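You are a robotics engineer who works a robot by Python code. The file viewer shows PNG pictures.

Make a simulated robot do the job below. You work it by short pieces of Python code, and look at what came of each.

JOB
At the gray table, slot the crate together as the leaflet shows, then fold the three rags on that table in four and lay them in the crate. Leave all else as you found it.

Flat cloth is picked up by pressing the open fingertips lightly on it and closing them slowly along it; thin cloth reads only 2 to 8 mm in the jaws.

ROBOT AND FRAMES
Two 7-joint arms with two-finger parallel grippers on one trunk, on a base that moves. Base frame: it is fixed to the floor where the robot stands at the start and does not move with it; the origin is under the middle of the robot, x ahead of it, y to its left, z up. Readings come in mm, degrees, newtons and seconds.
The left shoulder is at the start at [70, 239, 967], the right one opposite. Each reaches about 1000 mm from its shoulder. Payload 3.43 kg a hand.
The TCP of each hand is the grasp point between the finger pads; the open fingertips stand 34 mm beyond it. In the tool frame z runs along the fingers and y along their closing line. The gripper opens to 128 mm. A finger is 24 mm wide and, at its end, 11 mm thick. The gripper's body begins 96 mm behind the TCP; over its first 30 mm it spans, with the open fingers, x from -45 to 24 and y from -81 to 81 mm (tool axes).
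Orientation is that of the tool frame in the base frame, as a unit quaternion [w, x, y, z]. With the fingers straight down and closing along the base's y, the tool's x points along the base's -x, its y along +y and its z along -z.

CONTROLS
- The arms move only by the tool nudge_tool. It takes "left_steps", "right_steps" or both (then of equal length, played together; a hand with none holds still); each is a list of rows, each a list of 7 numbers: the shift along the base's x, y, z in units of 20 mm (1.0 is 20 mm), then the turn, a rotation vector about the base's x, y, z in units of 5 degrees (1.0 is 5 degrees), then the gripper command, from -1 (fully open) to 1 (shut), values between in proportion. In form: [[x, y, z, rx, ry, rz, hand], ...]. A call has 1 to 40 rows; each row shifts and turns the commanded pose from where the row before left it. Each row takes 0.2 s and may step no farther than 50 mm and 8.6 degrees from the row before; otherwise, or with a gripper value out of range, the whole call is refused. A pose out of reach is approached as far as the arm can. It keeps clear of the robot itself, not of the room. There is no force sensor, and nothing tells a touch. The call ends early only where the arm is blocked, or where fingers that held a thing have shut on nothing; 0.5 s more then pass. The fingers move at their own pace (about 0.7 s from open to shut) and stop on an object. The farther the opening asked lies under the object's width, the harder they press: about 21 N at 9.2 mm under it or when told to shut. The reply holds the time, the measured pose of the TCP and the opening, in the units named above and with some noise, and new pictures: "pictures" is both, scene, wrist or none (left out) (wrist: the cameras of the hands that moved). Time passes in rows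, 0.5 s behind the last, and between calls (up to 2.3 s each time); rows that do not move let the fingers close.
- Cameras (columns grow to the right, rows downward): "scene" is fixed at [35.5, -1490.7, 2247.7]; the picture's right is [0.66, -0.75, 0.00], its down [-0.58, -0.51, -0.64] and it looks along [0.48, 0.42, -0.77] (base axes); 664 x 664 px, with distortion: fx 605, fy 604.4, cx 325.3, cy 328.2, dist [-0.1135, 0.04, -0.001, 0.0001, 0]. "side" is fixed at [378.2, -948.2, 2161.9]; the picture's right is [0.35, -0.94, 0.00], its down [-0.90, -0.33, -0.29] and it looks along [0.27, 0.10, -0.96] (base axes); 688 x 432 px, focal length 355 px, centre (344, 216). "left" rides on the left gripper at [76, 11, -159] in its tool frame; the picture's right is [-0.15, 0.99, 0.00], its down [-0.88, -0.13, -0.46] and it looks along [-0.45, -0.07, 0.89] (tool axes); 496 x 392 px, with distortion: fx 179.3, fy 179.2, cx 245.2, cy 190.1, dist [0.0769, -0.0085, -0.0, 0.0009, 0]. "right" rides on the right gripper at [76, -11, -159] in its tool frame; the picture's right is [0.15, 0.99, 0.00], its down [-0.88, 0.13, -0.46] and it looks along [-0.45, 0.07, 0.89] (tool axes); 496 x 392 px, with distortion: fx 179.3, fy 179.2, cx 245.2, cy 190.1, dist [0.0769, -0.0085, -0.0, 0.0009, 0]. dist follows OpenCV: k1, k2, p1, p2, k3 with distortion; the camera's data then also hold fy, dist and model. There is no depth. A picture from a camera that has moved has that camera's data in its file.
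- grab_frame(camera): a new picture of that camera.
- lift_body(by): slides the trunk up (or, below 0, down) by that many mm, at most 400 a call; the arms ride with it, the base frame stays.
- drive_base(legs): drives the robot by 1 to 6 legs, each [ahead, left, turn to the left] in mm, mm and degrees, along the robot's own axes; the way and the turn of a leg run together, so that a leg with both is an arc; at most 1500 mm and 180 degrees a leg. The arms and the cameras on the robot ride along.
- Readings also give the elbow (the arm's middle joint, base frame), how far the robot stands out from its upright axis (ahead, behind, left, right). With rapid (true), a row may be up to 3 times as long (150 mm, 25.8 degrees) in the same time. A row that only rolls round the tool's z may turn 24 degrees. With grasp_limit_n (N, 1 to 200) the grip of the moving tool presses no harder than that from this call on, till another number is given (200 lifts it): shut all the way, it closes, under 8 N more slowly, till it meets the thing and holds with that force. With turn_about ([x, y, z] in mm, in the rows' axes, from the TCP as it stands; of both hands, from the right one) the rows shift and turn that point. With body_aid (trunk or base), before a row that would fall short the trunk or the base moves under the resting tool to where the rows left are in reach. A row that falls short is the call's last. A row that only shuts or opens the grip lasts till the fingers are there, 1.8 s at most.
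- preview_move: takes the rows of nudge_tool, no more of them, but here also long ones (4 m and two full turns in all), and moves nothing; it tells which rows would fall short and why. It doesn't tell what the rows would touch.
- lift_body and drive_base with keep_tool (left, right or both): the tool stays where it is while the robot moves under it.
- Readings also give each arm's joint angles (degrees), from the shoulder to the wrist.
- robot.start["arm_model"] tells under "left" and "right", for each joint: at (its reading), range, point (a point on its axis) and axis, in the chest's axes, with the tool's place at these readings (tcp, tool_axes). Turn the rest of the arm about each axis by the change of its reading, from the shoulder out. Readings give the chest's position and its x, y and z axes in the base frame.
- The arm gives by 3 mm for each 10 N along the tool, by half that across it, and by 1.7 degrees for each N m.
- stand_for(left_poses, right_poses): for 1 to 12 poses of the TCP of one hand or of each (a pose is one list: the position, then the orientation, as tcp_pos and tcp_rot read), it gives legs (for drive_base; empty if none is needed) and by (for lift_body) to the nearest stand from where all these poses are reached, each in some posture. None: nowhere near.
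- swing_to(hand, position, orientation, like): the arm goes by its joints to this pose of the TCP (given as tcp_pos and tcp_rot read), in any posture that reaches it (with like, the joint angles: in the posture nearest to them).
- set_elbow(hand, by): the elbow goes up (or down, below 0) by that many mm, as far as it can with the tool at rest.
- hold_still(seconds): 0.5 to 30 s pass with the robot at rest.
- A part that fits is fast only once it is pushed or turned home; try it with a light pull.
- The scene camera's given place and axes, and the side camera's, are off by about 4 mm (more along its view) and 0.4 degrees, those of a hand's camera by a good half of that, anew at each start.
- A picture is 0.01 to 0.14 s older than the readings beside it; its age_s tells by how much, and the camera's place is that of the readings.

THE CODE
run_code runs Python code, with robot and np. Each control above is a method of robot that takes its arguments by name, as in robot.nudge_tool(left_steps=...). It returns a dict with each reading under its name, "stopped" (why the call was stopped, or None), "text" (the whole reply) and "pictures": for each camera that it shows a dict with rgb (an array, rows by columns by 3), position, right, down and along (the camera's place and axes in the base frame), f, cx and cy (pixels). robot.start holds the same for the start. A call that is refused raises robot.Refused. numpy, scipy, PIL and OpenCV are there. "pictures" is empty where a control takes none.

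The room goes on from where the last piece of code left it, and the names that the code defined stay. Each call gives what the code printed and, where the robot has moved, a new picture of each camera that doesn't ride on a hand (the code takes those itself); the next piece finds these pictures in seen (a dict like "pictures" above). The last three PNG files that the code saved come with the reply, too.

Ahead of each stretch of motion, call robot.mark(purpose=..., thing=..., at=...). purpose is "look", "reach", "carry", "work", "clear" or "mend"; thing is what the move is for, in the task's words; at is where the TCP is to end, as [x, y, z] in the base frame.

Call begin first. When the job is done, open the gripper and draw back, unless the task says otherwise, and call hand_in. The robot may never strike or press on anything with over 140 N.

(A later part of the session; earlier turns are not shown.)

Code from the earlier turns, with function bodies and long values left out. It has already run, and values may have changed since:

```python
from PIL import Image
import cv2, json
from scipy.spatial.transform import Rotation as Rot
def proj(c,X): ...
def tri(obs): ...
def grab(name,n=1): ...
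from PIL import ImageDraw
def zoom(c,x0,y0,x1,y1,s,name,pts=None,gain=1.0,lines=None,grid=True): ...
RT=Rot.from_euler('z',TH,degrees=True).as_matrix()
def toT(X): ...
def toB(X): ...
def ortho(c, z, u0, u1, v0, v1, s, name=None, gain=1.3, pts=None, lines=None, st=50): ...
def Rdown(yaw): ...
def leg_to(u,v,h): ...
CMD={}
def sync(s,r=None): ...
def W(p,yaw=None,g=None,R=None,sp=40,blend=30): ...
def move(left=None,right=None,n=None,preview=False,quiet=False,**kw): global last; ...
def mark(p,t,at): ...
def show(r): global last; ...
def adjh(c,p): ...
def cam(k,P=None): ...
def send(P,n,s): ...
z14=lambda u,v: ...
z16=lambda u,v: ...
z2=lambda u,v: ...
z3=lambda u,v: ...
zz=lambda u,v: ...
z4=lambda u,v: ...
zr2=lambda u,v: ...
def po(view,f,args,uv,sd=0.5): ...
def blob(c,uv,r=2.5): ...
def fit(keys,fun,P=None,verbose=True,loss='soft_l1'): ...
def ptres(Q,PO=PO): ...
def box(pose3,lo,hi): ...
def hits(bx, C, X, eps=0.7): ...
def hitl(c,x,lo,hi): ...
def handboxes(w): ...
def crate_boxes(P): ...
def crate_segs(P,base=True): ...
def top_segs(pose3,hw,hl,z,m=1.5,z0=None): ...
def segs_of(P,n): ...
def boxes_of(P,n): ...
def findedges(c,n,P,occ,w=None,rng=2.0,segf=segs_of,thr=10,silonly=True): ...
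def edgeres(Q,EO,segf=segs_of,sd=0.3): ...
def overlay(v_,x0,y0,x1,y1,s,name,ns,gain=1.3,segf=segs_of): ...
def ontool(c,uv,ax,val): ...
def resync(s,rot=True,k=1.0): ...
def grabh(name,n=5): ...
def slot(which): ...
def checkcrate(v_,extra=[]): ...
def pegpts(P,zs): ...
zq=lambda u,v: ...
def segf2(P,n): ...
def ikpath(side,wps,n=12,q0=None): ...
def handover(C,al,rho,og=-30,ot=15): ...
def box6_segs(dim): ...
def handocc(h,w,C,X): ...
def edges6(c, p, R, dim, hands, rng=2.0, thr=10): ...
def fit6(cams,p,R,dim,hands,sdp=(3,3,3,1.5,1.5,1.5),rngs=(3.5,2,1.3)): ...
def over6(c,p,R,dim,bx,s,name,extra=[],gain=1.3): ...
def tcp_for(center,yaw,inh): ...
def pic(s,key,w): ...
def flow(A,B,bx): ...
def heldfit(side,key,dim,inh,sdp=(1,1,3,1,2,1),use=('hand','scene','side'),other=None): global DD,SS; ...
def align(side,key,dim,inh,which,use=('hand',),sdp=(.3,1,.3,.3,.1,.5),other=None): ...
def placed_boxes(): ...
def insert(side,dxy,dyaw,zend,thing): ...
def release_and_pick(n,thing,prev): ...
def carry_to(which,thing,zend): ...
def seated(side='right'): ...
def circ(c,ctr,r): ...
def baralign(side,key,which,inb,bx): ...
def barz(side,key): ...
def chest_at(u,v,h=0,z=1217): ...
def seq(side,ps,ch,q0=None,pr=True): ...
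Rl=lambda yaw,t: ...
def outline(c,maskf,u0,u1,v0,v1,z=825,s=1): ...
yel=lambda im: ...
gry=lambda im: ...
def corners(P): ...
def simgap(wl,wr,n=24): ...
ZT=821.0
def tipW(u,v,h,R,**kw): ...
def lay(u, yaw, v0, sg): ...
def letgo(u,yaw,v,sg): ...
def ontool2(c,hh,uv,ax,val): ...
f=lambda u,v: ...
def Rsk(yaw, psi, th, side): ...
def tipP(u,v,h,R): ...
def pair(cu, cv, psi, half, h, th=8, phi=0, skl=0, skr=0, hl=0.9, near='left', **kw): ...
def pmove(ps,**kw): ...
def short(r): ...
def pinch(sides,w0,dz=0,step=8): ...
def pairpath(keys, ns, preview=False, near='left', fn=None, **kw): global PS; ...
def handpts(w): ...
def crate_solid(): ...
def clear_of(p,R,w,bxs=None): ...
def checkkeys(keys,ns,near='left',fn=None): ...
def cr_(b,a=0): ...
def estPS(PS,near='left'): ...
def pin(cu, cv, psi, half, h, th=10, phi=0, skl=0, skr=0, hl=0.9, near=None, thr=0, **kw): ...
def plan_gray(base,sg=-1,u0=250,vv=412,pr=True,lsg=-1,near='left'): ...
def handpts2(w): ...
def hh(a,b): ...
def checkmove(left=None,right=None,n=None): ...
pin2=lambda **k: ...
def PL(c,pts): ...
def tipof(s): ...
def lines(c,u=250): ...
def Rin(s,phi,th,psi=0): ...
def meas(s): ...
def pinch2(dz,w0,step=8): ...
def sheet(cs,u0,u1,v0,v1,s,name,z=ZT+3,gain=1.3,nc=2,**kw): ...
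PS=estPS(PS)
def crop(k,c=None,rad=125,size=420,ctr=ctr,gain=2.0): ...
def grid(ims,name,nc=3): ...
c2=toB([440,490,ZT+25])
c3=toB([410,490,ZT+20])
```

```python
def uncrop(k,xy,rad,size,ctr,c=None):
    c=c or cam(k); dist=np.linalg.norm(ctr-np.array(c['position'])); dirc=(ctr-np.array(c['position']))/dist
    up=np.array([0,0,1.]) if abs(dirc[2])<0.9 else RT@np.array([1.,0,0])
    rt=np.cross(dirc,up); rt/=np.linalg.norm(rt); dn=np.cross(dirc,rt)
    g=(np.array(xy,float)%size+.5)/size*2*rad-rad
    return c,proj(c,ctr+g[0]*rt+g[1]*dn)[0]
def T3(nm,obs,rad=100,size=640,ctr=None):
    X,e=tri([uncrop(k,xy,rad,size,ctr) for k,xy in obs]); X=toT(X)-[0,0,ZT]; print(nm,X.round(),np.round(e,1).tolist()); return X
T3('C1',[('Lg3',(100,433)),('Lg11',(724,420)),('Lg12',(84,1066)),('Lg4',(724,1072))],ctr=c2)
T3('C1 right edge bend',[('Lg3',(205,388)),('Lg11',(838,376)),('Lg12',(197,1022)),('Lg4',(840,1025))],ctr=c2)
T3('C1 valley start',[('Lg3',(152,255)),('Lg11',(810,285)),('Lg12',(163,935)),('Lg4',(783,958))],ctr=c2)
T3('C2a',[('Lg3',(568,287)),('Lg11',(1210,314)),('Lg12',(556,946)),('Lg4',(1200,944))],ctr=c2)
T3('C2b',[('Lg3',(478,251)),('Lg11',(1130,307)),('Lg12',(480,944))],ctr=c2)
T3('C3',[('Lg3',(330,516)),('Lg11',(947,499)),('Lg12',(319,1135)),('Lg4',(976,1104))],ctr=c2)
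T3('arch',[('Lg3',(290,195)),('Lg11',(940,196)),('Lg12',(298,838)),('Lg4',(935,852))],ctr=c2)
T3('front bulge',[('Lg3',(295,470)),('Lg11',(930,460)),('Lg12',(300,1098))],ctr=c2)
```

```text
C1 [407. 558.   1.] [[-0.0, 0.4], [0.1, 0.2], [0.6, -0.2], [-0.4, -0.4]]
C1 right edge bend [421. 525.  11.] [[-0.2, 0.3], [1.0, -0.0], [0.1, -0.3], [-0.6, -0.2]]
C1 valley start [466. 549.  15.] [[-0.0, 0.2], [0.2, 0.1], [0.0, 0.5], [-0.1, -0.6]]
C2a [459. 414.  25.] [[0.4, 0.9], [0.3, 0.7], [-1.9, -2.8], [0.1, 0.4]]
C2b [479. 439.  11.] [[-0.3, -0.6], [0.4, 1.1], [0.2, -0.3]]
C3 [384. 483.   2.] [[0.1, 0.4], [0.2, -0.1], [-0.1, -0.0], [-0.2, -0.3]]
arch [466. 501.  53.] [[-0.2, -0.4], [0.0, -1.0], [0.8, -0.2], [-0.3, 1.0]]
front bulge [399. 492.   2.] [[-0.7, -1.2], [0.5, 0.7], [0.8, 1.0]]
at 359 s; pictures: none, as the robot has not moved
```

```python
keys=[PS,dict(h=205,phi=0,g=40,th=10,half=42,psi=3.6,**cr_(10))]
checkkeys(keys,[5])
def Rlean(s,yaw,lean):
    # top leans away from the camera side (outward for cameras-inward yaws)
    return Rdown(yaw)@Rot.from_euler('y',lean,degrees=True).as_matrix()
for base in [(-340,380),(-325,400)]:
    ch=chest_at(*base); print(base)
    seq('left',[('now',[130+base[0]+343,45+base[1]-60,1060],Rdown(4)),('mid',[300,520,1000],Rdown(35)),('pinch',[423,548,855],Rdown(57)),('up',[330,500,1050],Rlean('left',65,10)),('hang',[250,470,1240],Rlean('left',80,45)),('hang2',[250,470,1300],Rlean('left',90,60))],ch)
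    seq('right',[('now',[220+base[0]+343,45+base[1]-60,1060],Rdown(184)),('mid',[230,280,1060],Rdown(230)),('wait',[230,300,1020],Rlean('right',270,45)),('grasp',[240,420,970],Rlean('right',270,55)),('spread',[330,270,1140],Rlean('right',270,10))],ch)
```

```text
clearance (crate, table): [[51, 114], [59, 136], [73, 158], [90, 181], [109, 203]]
(-340, 380)
   left now [113, 14, -105, 113, -71, 74, -83] err 0.0 [ 121.  693. 1379.]
   left mid [107, 27, -114, 93, -75, 74, -84] err 0.0 [ 112.  788. 1320.]
   left pinch [90, 16, -116, 56, -75, 69, -86] err 0.0 [ 150.  713. 1203.]
   left up [107, 26, -110, 81, -63, 77, -65] err 0.0 [ 115.  779. 1326.]
   left hang [112, 41, -96, 92, -38, 69, -52] err 0.0 [  51.  876. 1346.]
   left hang2 [112, 47, -91, 97, -33, 56, -46] err 0.0 [  24.  912. 1335.]
   right now [98, 19, -89, 100, -82, 92, 78] err 0.0 [ 142.   37. 1280.]
   right mid [97, 29, -87, 105, -83, 94, 26] err 0.0 [ 117.  -37. 1266.]
   right wait [71, 45, -69, 109, -77, 62, -33] err 0.0 [  40. -140. 1127.]
   right grasp [64, 33, -71, 104, -84, 50, -33] err 0.0 [  73.  -65. 1064.]
   right spread [98, 27, -79, 81, -79, 97, -33] err 0.0 [ 122.  -22. 1281.]
(-325, 400)
   left now [113, 14, -105, 113, -71, 74, -83] err 0.0 [ 136.  713. 1379.]
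   left mid [107, 25, -114, 95, -75, 73, -81] err 0.0 [ 130.  799. 1324.]
   left pinch [91, 16, -116, 60, -76, 68, -82] err 0.0 [ 165.  732. 1209.]
   left up [108, 25, -110, 84, -63, 75, -62] err 0.0 [ 131.  792. 1331.]
   left hang [113, 40, -95, 95, -39, 66, -49] err 0.0 [  68.  892. 1349.]
   left hang2 [112, 46, -91, 100, -35, 53, -43] err 0.0 [  41.  928. 1338.]
   right now [98, 19, -89, 100, -82, 92, 78] err 0.0 [ 157.   57. 1280.]
   right mid [97, 32, -87, 109, -82, 95, 27] err 0.0 [ 121.  -39. 1265.]
   right wait [71, 49, -69, 112, -76, 62, -34] err 0.0 [  38. -140. 1131.]
   right grasp [64, 36, -71, 107, -83, 49, -32] err 0.0 [  76.  -67. 1067.]
   right spread [98, 30, -79, 86, -78, 97, -32] err 0.0 [ 126.  -25. 1280.]
at 359 s; pictures: none, as the robot has not moved
```

```python
L=[W([132,-10,1020],R=pair(0,0,4,0,0,10)['left']['R'],g=34,blend=40),W([135,70,1075],yaw=10,g=44)]
Rr=[W([228,-35,1020],R=pair(0,0,4,0,0,10)['right']['R'],g=34,blend=40),W([245,-75,1075],R=pair(0,0,14,0,0,4)['right']['R'],g=44)]
checkmove(L,Rr)
mark('clear','gray rag',L[-1]['p'])
r=move(L,Rr)
cl=pic('left','Lg21',44); crr=pic('right','Rg21',44)
mark('reach','green rag',[420,550,880])
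r=robot.drive_base(legs=[leg_to(-342,380,0)]); show(r)
sheet([cl,crr],40,320,-140,220,1.7,'o1.png',z=ZT+28,gain=1.5)
```

```text
6 rows (hands, crate, table): [(31, 35, 107), (35, 35, 135), (37, 50, 162), (40, 70, 187), (41, 87, 209), (48, 95, 219)]
left T [ 134.7   70.9 1075.7] yaw 9.74 tilt 0.26 w 42.8 q [118, 17, -106, 116, -69, 73, -79] elb [ 106.  396. 1404.]
right T [ 243.3  -73.4 1075.5] yaw -166.06 tilt 4.03 w 45.3 q [99, 31, -88, 101, -78, 98, 57] elb [ 110. -372. 1278.]
robot [-343.   60.] 0.1 chest z 1218.3 t 360.9 stopped: None
 err left [-0.3  0.9  0.7] [ 0.23 -0.11 -0.25]
 err right [-1.7  1.6  0.5] [-0.26 -0.04 -0.04]
left T [ 136.9  394.1 1074.8] yaw 9.75 tilt 0.16 w 42.8 q [117, 17, -106, 116, -69, 73, -79] elb [ 109.  720. 1403.]
right T [ 245.2  249.4 1075.5] yaw -166.40 tilt 4.03 w 45.3 q [99, 31, -88, 101, -78, 98, 57] elb [ 111.  -49. 1278.]
robot [-337.  384.] -0.3 chest z 1218.3 t 363.5 stopped: None
at 364 s; pictures: scene, side, o1.png
```

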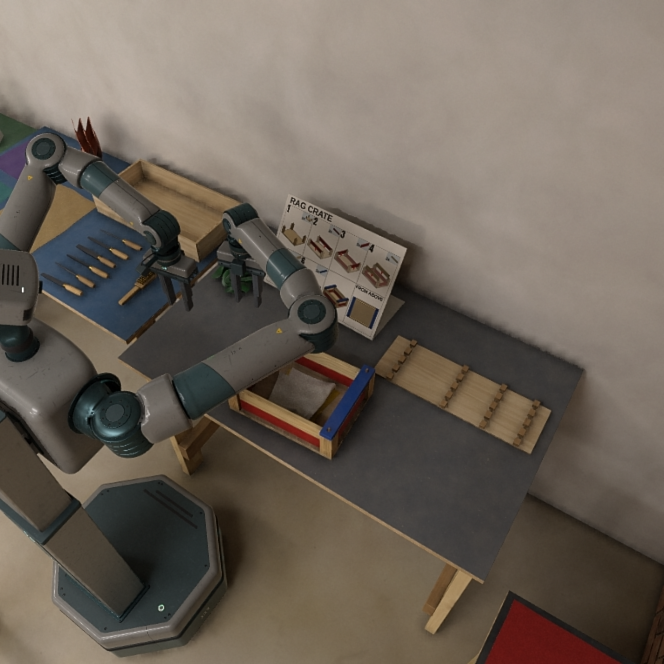

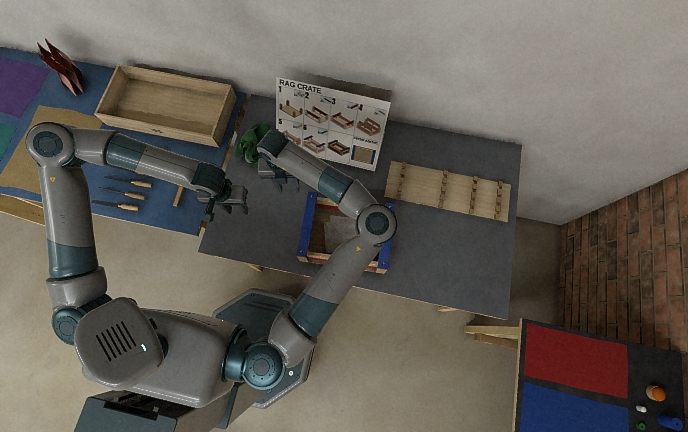

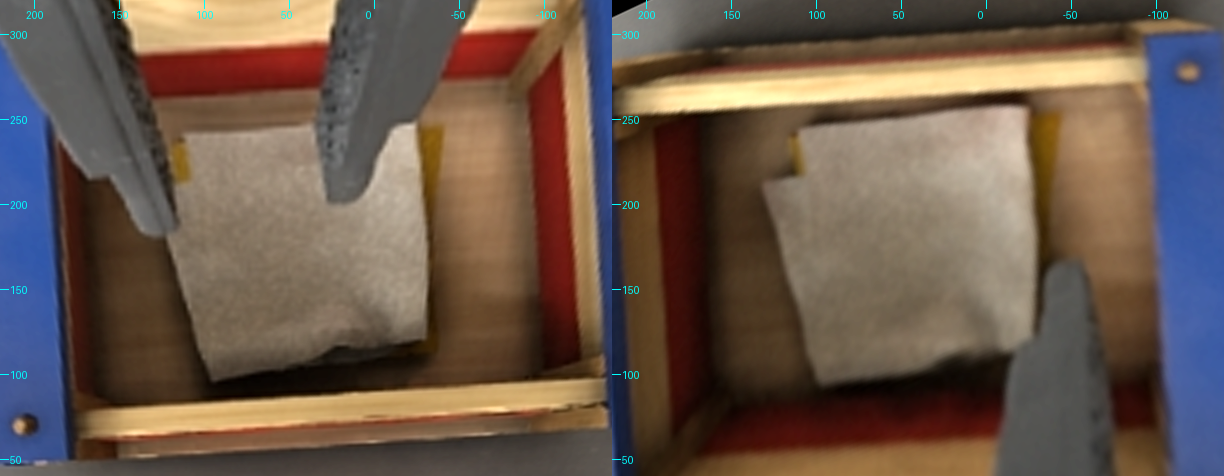

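```python
for s in('left','right'): sync(s); resync(s)
L=[W([300,500,1000],yaw=38,g=44,blend=80,sp=45),W([420,549.5,915],yaw=57,g=44,sp=40)]
checkmove(left=L)
mark('reach','green rag',[420,549.5,855])
r=move(left=L)
cl=pic('left','Lh1',44)
zoom(cl,120,40,330,240,5,'o1.png',gain=1.8)
ortho(cl,ZT+4,360,520,400,600,4.5,'o2.png',gain=1.8,st=20)
```

```text
resync left [0.15 0.12 0.08] [ 0.01  0.06 -0.09]
resync right [ 0.91 -0.54 -0.14] [ 0.03 -0.01  0.08]
10 rows (hands, crate, table): [(48, 98, 211), (60, 98, 196), (71, 98, 181), (86, 98, 165), (91, 98, 148), (95, 98, 130), (111, 98, 110), (139, 98, 90), (166, 98, 69), (178, 98, 60)]
left T [420.1 549.4 914.2] yaw 56.89 tilt 0.11 w 42.8 q [97, 19, -118, 63, -72, 71, -83] elb [ 148.  731. 1254.]
right T [ 245.1  248.3 1075.5] yaw -166.40 tilt 4.03 w 45.3 q [99, 31, -88, 101, -78, 98, 57] elb [ 110.  -50. 1278.]
robot [-337.  384.] -0.3 chest z 1218.7 t 366.3 stopped: None
 err left [ 0.1 -0.1 -0.8] [ 0.1   0.05 -0.11]
at 366 s; pictures: scene, side, o1.png, o2.png
```

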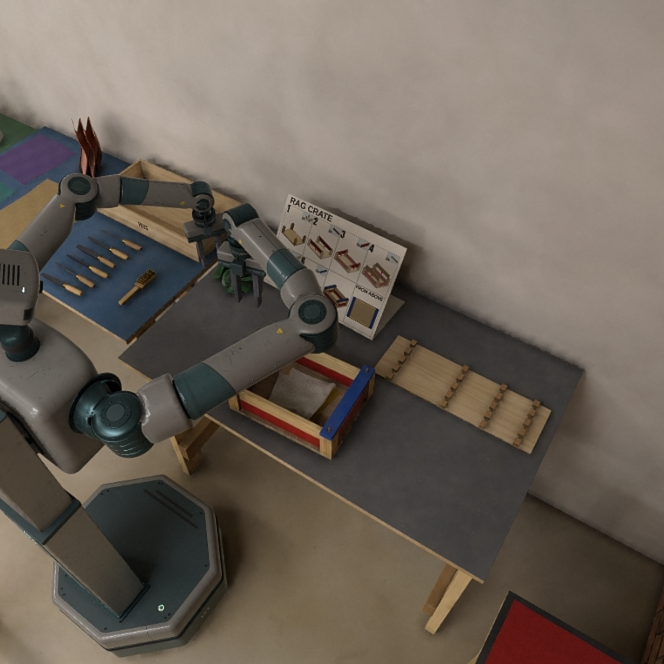

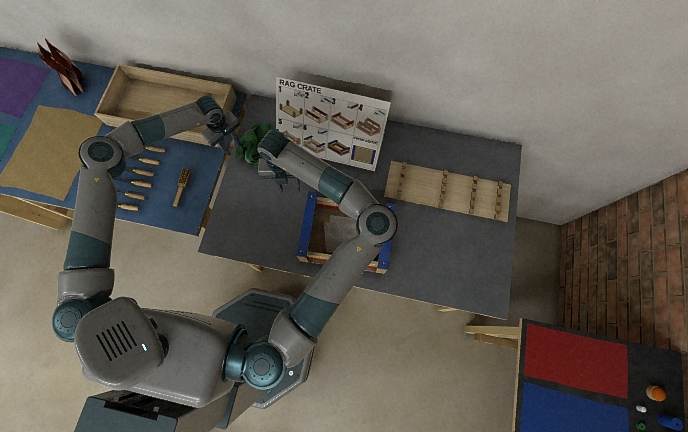

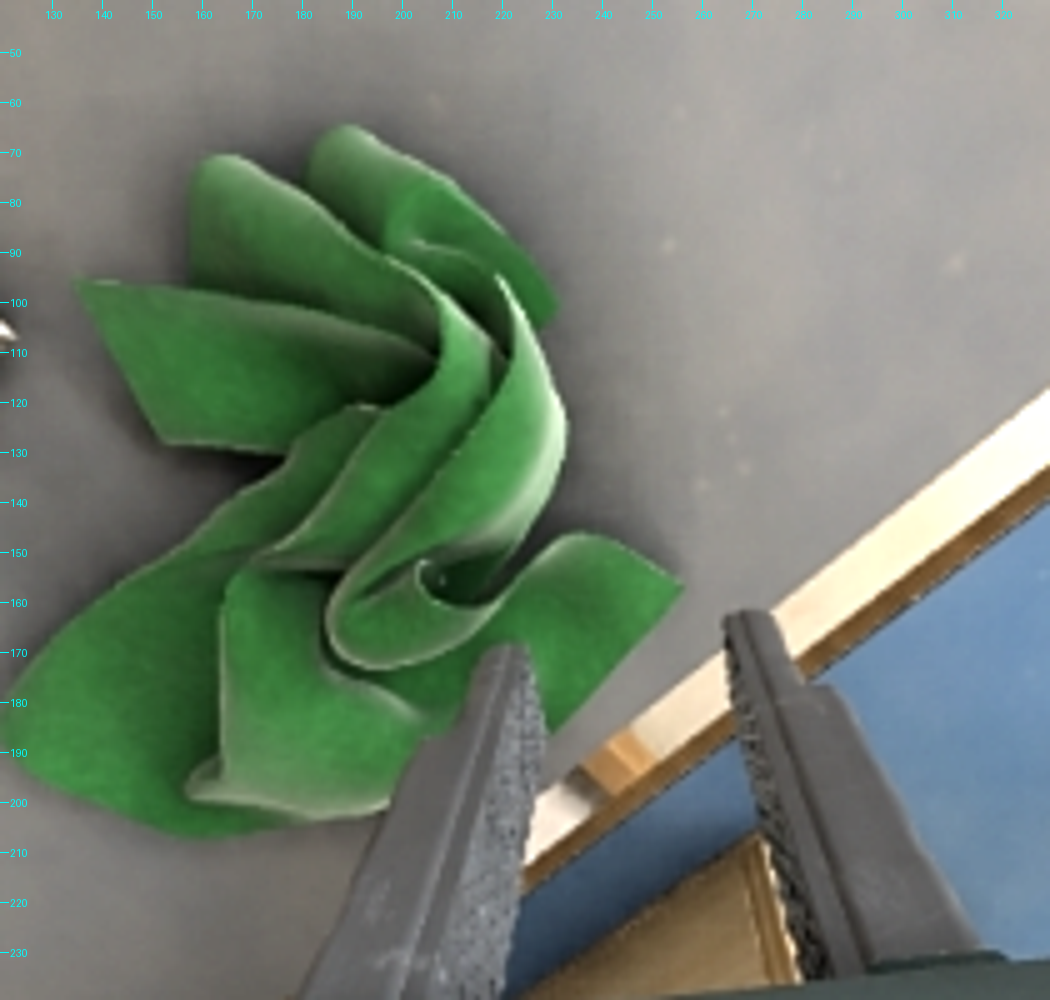

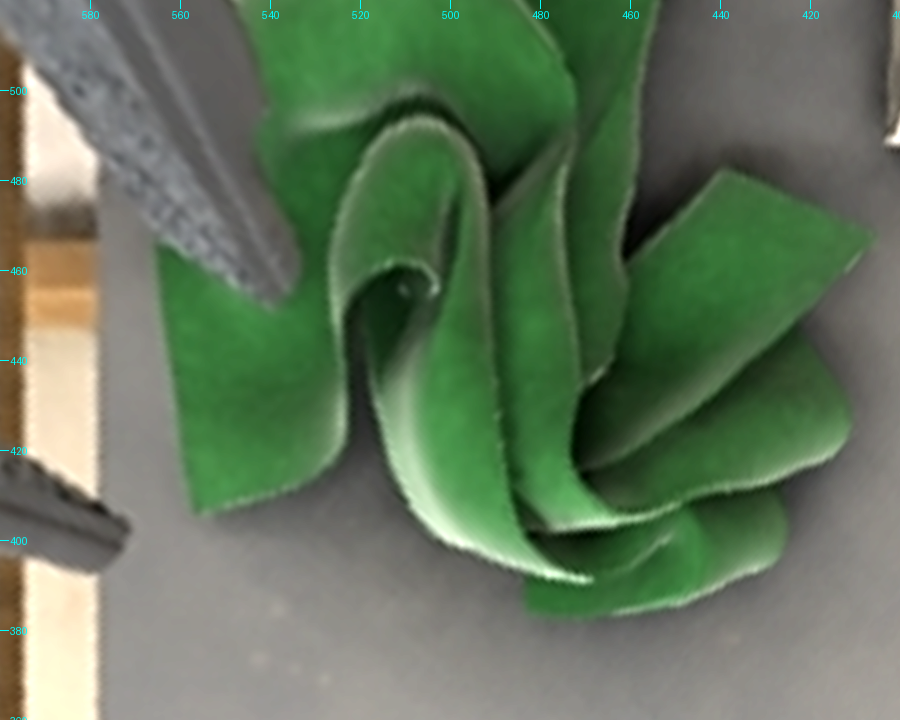

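```python
e0=meas('left')-CMD['left']['p']; print(e0)
Rc=Rdown(62)@Rot.from_euler('x',1.2,degrees=True).as_matrix()
q=np.array([427.6,546.5])-e0[:2]
L=[tipW(q[0],q[1],9,Rc,g=38,sp=22,blend=0),tipW(q[0],q[1],-0.6-e0[2],Rc,g=38,sp=5)]
r=move(left=L)
print((meas('left')-CMD['left']['p']-e0).round(2),meas('left'))
cl=pic('left','Lh2',38)
zoom(cl,150,70,320,230,6,'o1.png',gain=1.8)
```

```text
[ 0.14639692  0.88656403 -0.80409151]
left T [426.8 544.9 855.6] yaw 61.85 tilt 0.89 w 36.9 q [92, 17, -118, 59, -74, 66, -79] elb [ 152.  718. 1215.]
right T [ 244.9  248.2 1075.6] yaw -166.40 tilt 4.03 w 45.3 q [99, 31, -88, 101, -78, 98, 57] elb [ 110.  -50. 1278.]
robot [-337.  384.] -0.3 chest z 1218.7 t 368.1 stopped: None
 err left [-0.  -1.   0.4] [ 0.36  0.19 -0.15]
[ 0.18 -0.88  1.2 ] [427.15543689 545.95699511 855.59532707]
at 368 s; pictures: scene, side, o1.png
```

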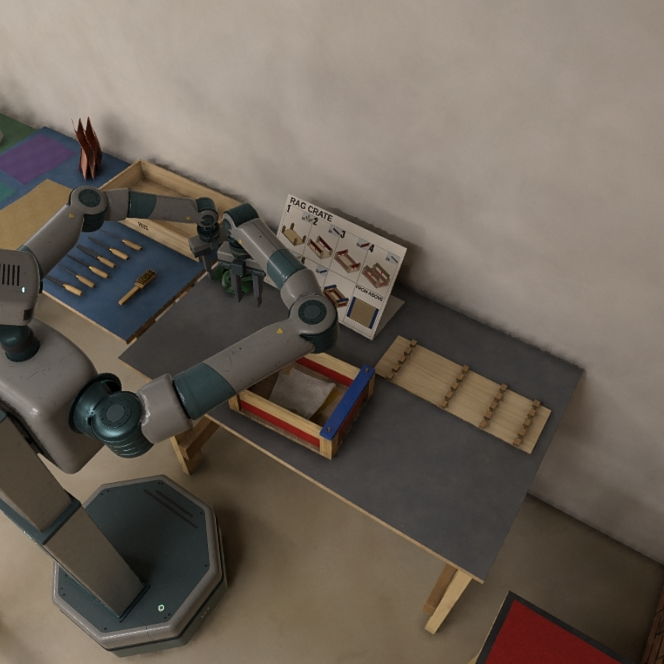

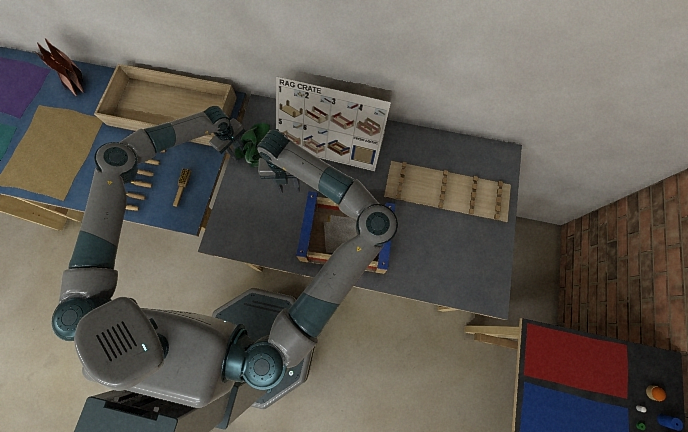

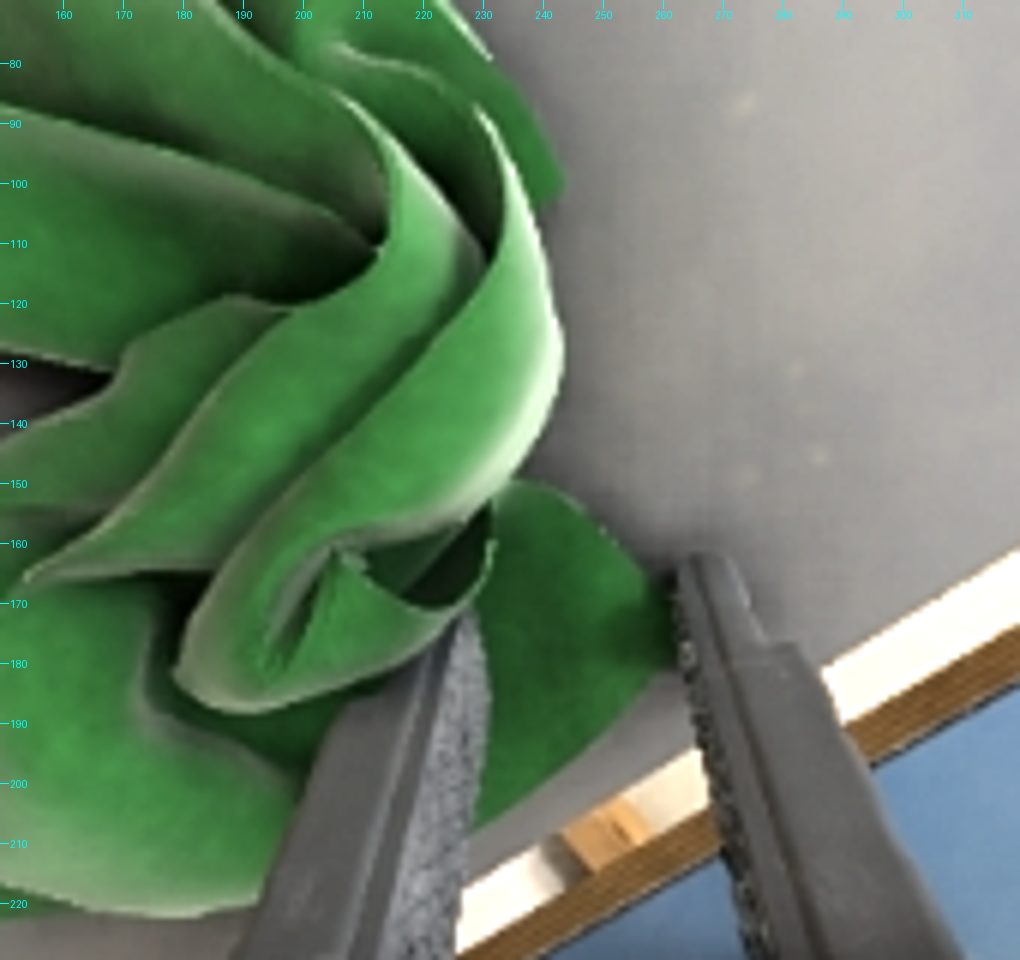

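```python
r=pinch2({'left':-0.3},38,step=7)
cl=pic('left','Lh3',2)
zoom(cl,150,70,320,230,6,'o1.png',gain=1.8)
```

```text
left T [427.1 544.8 855.4] yaw 62.10 tilt 0.89 w 2.2 q [92, 17, -118, 59, -74, 66, -80] elb [ 152.  718. 1215.]
right T [ 244.9  248.3 1075.5] yaw -166.40 tilt 4.03 w 45.3 q [99, 31, -88, 101, -78, 98, 57] elb [ 110.  -50. 1278.]
robot [-337.  384.] -0.3 chest z 1218.7 t 369.6 stopped: None
 err left [ 0.5 -0.1  0.5]
at 370 s; pictures: scene, side, o1.png
```

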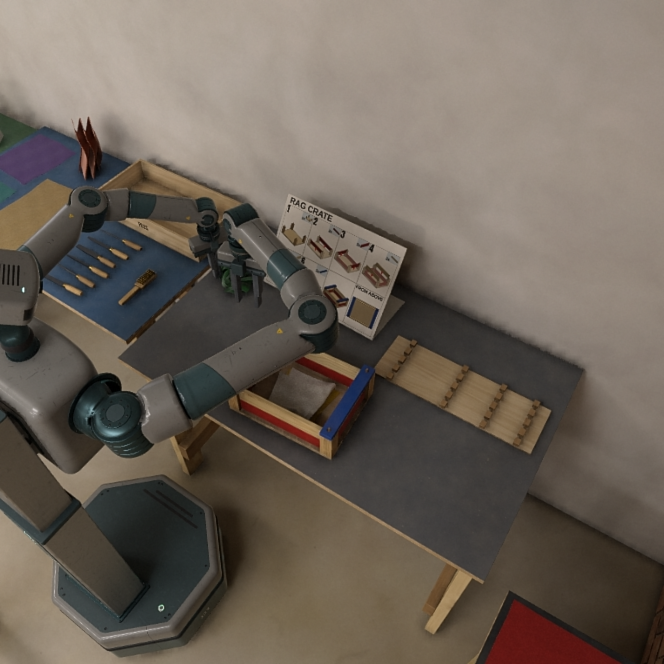

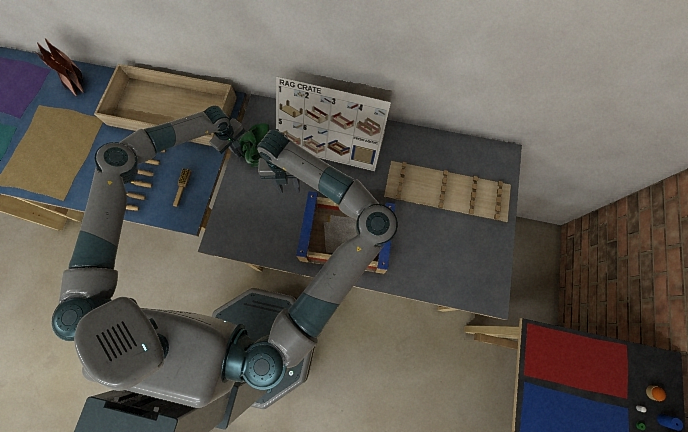

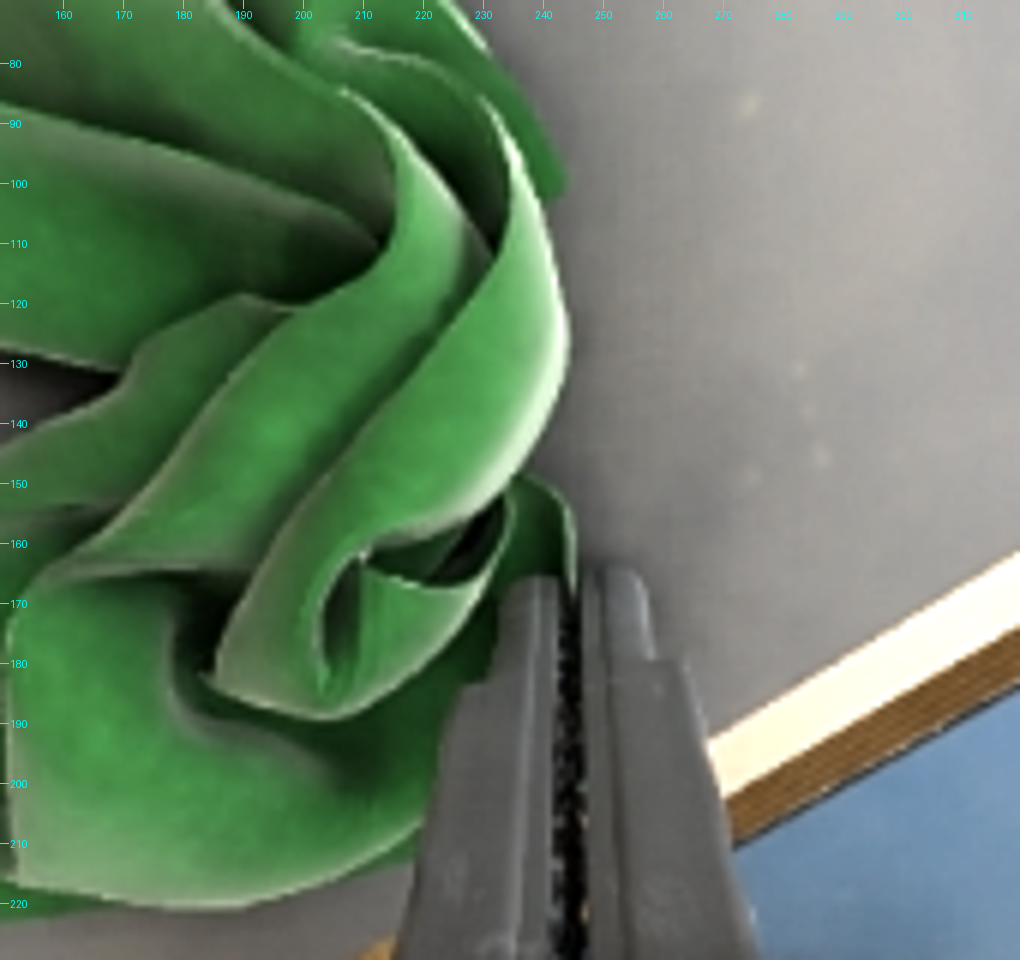

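```python
L=[tipW(430,540,40,Rc,g=0,sp=20,blend=20),tipW(425,515,190,Rlean('left',64,6),sp=36,blend=70),tipW(365,490,360,Rlean('left',68,16),sp=36,blend=70),tipW(255,465,430,Rlean('left',75,24),sp=30)]
Rr=[W([240,225,1075],R=Rlean('right',235,15),g=44,blend=30),W([240,235,1040],R=Rlean('right',270,50),g=44)]
checkmove(L,Rr); move(L,Rr,preview=True)
```

```text
17 rows (hands, crate, table): [(208, 98, 10), (205, 97, 29), (193, 96, 55), (180, 94, 89), (172, 93, 123), (171, 92, 157), (175, 91, 191), (179, 89, 214), (193, 87, 211), (213, 85, 208), (235, 84, 204), (257, 83, 201), (258, 83, 197), (255, 83, 194), (256, 85, 191), (260, 87, 189), (263, 88, 188)]
17 rows: every row is in reach
at 370 s; pictures: scene, side
```

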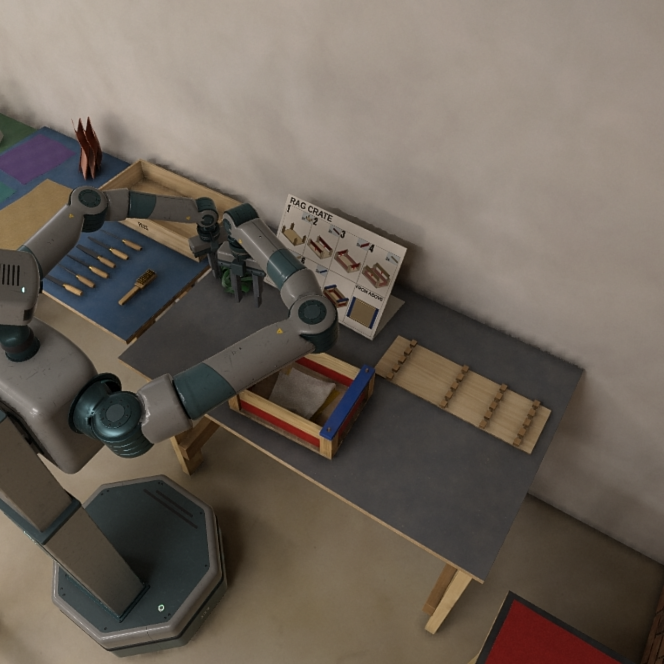

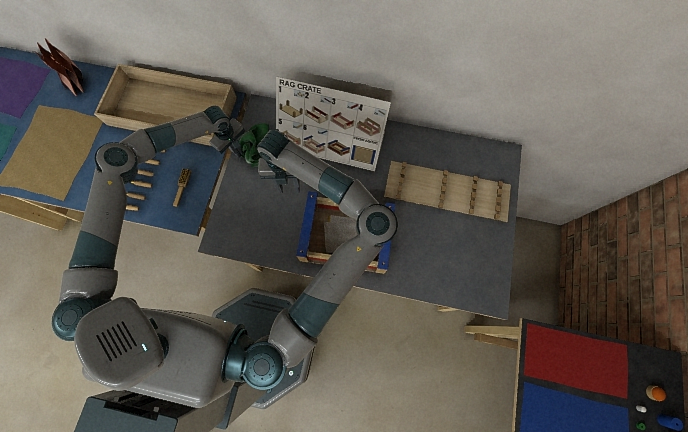

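```python
mark('work','green rag',L[-1]['p'])
r=move(L,Rr)
```

```text
left T [ 259.5  476.9 1281.6] yaw 75.06 tilt 23.72 w 2.2 q [124, 31, -101, 84, -43, 85, -52] elb [  57.  813. 1429.]
right T [ 239.1  233.7 1040.2] yaw -90.24 tilt 50.19 w 45.3 q [71, 54, -67, 108, -66, 62, -45] elb [  -2. -184. 1139.]
robot [-337.  384.] -0.3 chest z 1219.0 t 373.6 stopped: None
 err left [ 0.9 -1.5 -0.5] [ 0.33  0.14 -0.04]
 err right [-0.9 -1.3  0.2] [ 0.19  0.02 -0.22]
at 374 s; pictures: scene, side
```

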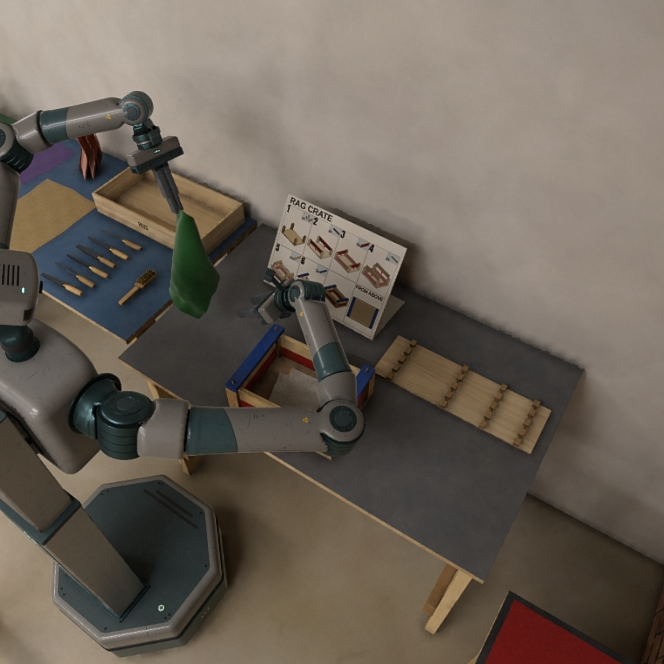

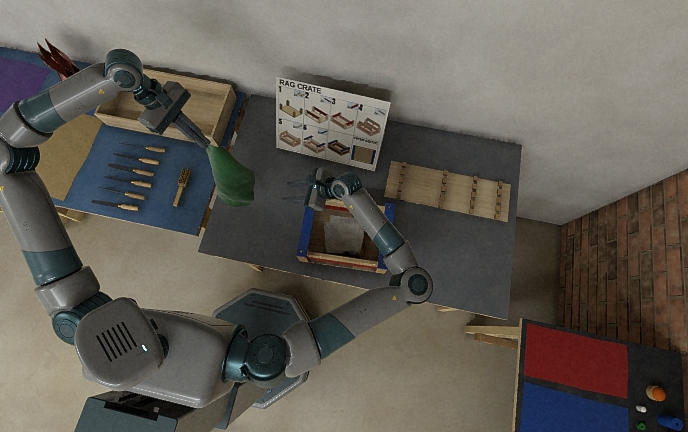

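```python
def allcams(tag,wl=2,wr=44,n=4):
    o={'L':pic('left','L'+tag,wl),'R':pic('right','R'+tag,wr)}
    c=grab('scene',n); c['name']='scene'; o['S']=cam(c); d=grab('side',n); d['name']='side'; o['D']=cam(d); return o
A=allcams('h4')
ch=toB([255,465,ZT+220])
grid([crop(k,A[k],rad=240,size=640,ctr=ch,gain=1.7) for k in 'SDRL'],'o1.png',nc=2)
zoom(A['R'],0,0,496,392,2,'o2.png',gain=1.5); zoom(A['L'],0,0,496,392,2,'o3.png',gain=1.5)
```

```text
at 376 s; pictures: o1.png, o2.png, o3.png
```

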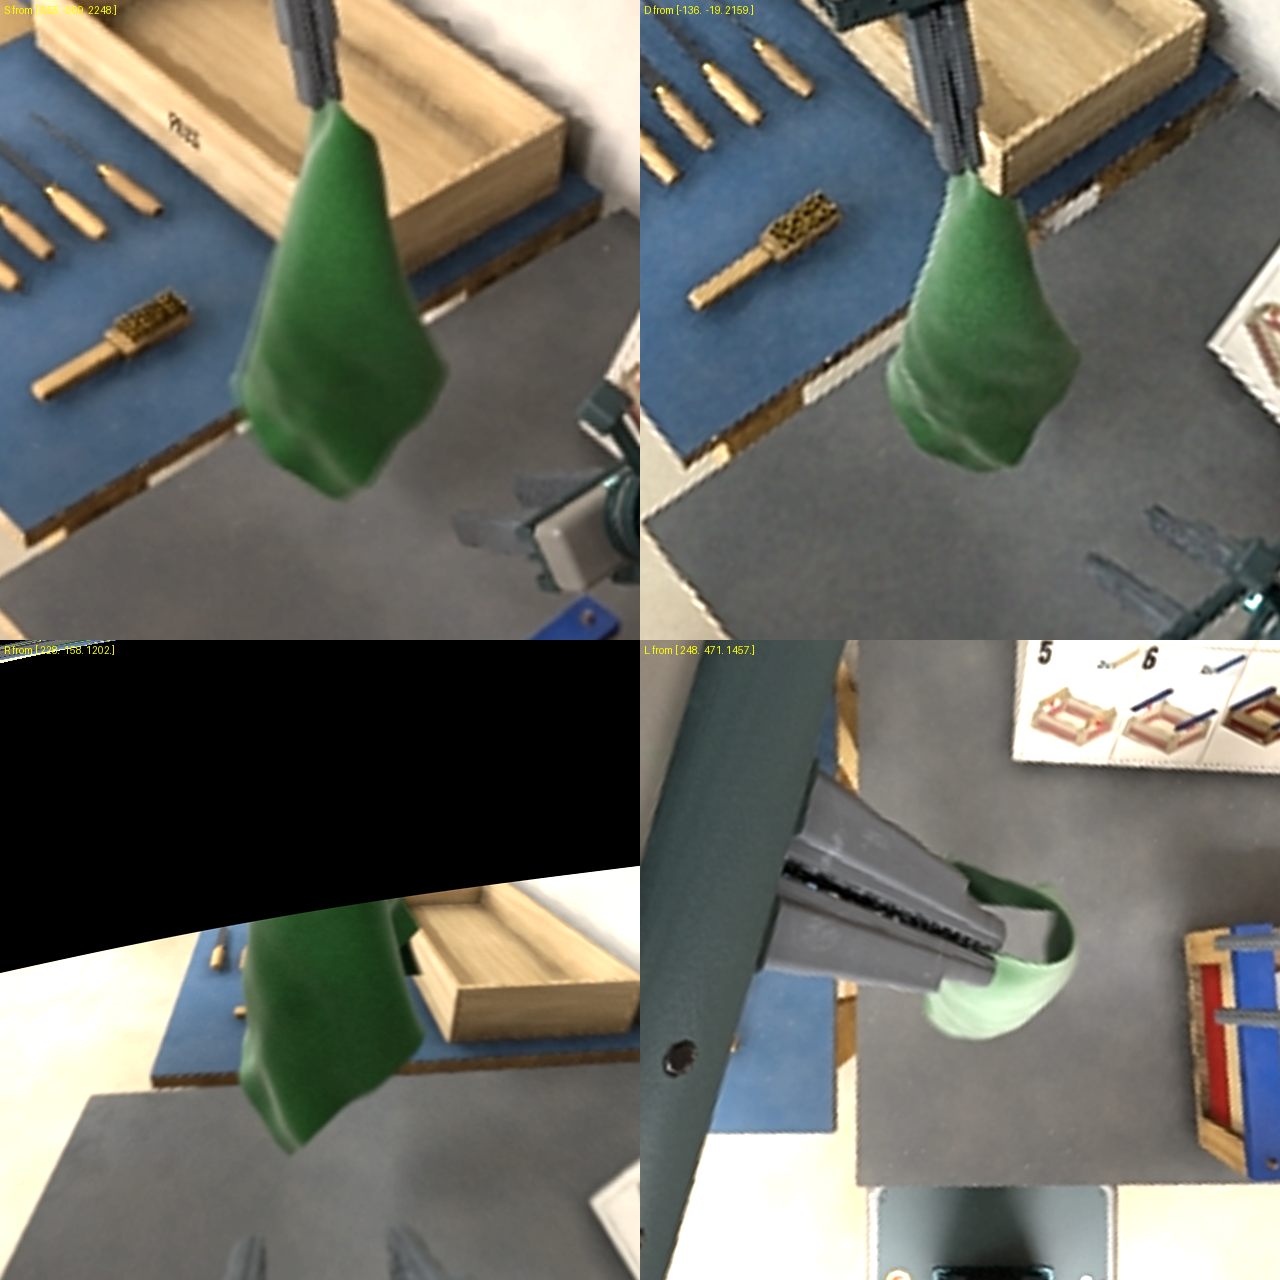

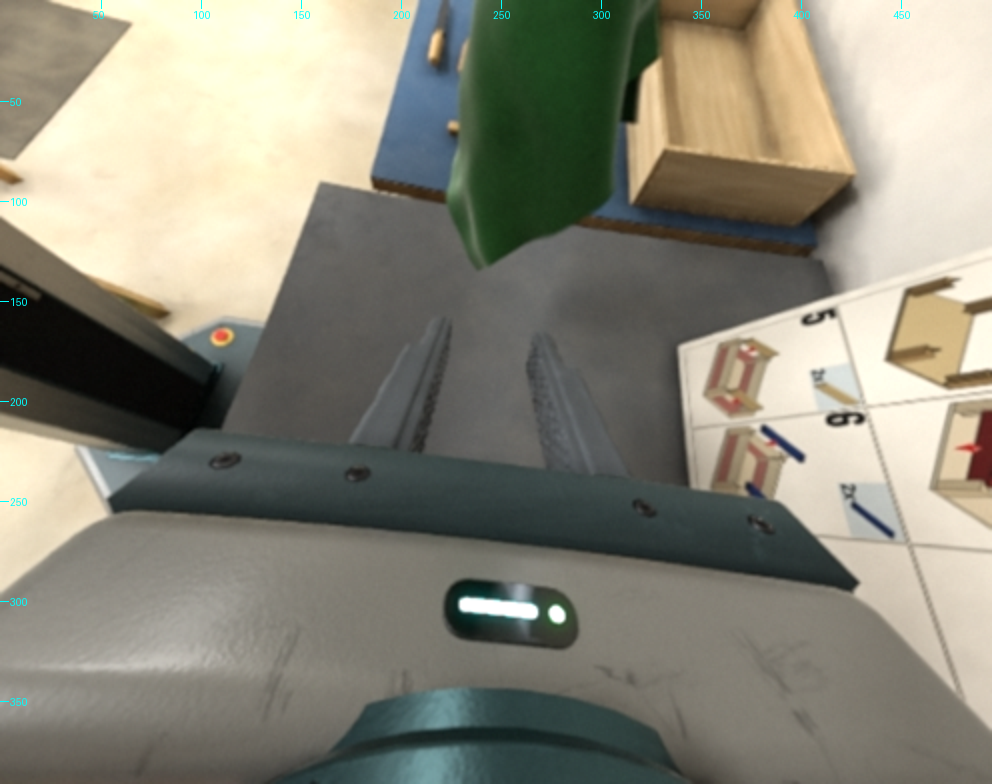

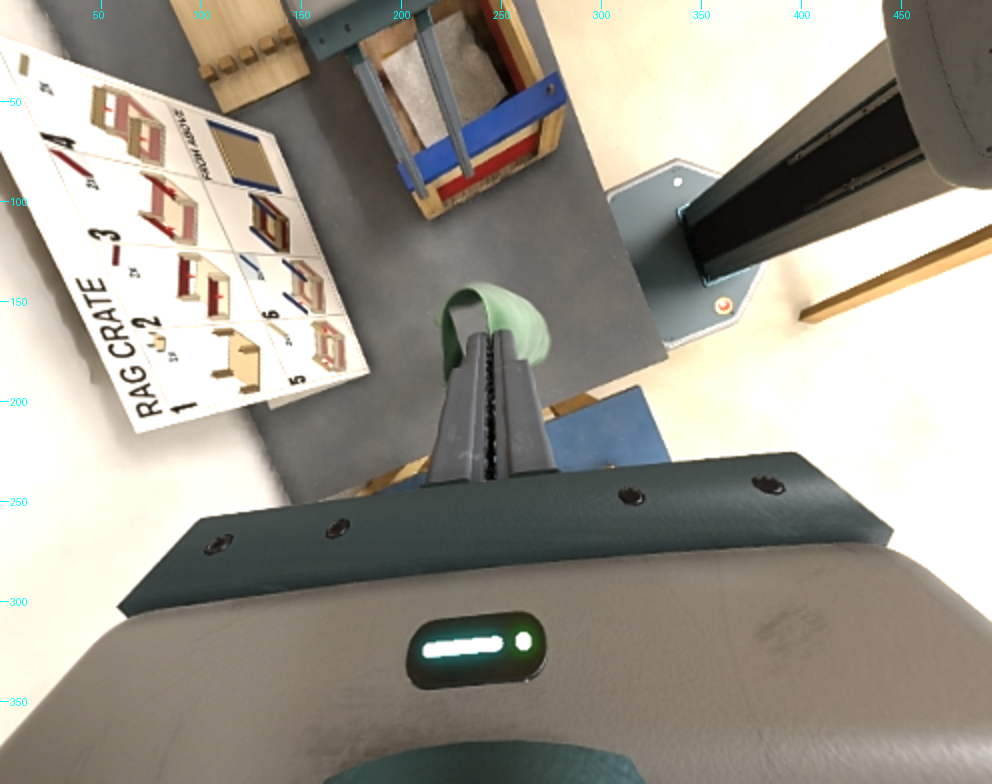

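```python
A=allcams('h5',n=1)
ch=toB([265,475,ZT+190])
grid([crop(k,A[k],rad=170,size=640,ctr=ch,gain=2.2) for k in 'SDRL'],'o1.png',nc=2)
zoom(A['R'],210,0,350,145,7,'o2.png',gain=2.6); zoom(A['L'],200,130,290,210,10,'o3.png',gain=1.5)
```

```text
at 379 s; pictures: o1.png, o2.png, o3.png
```

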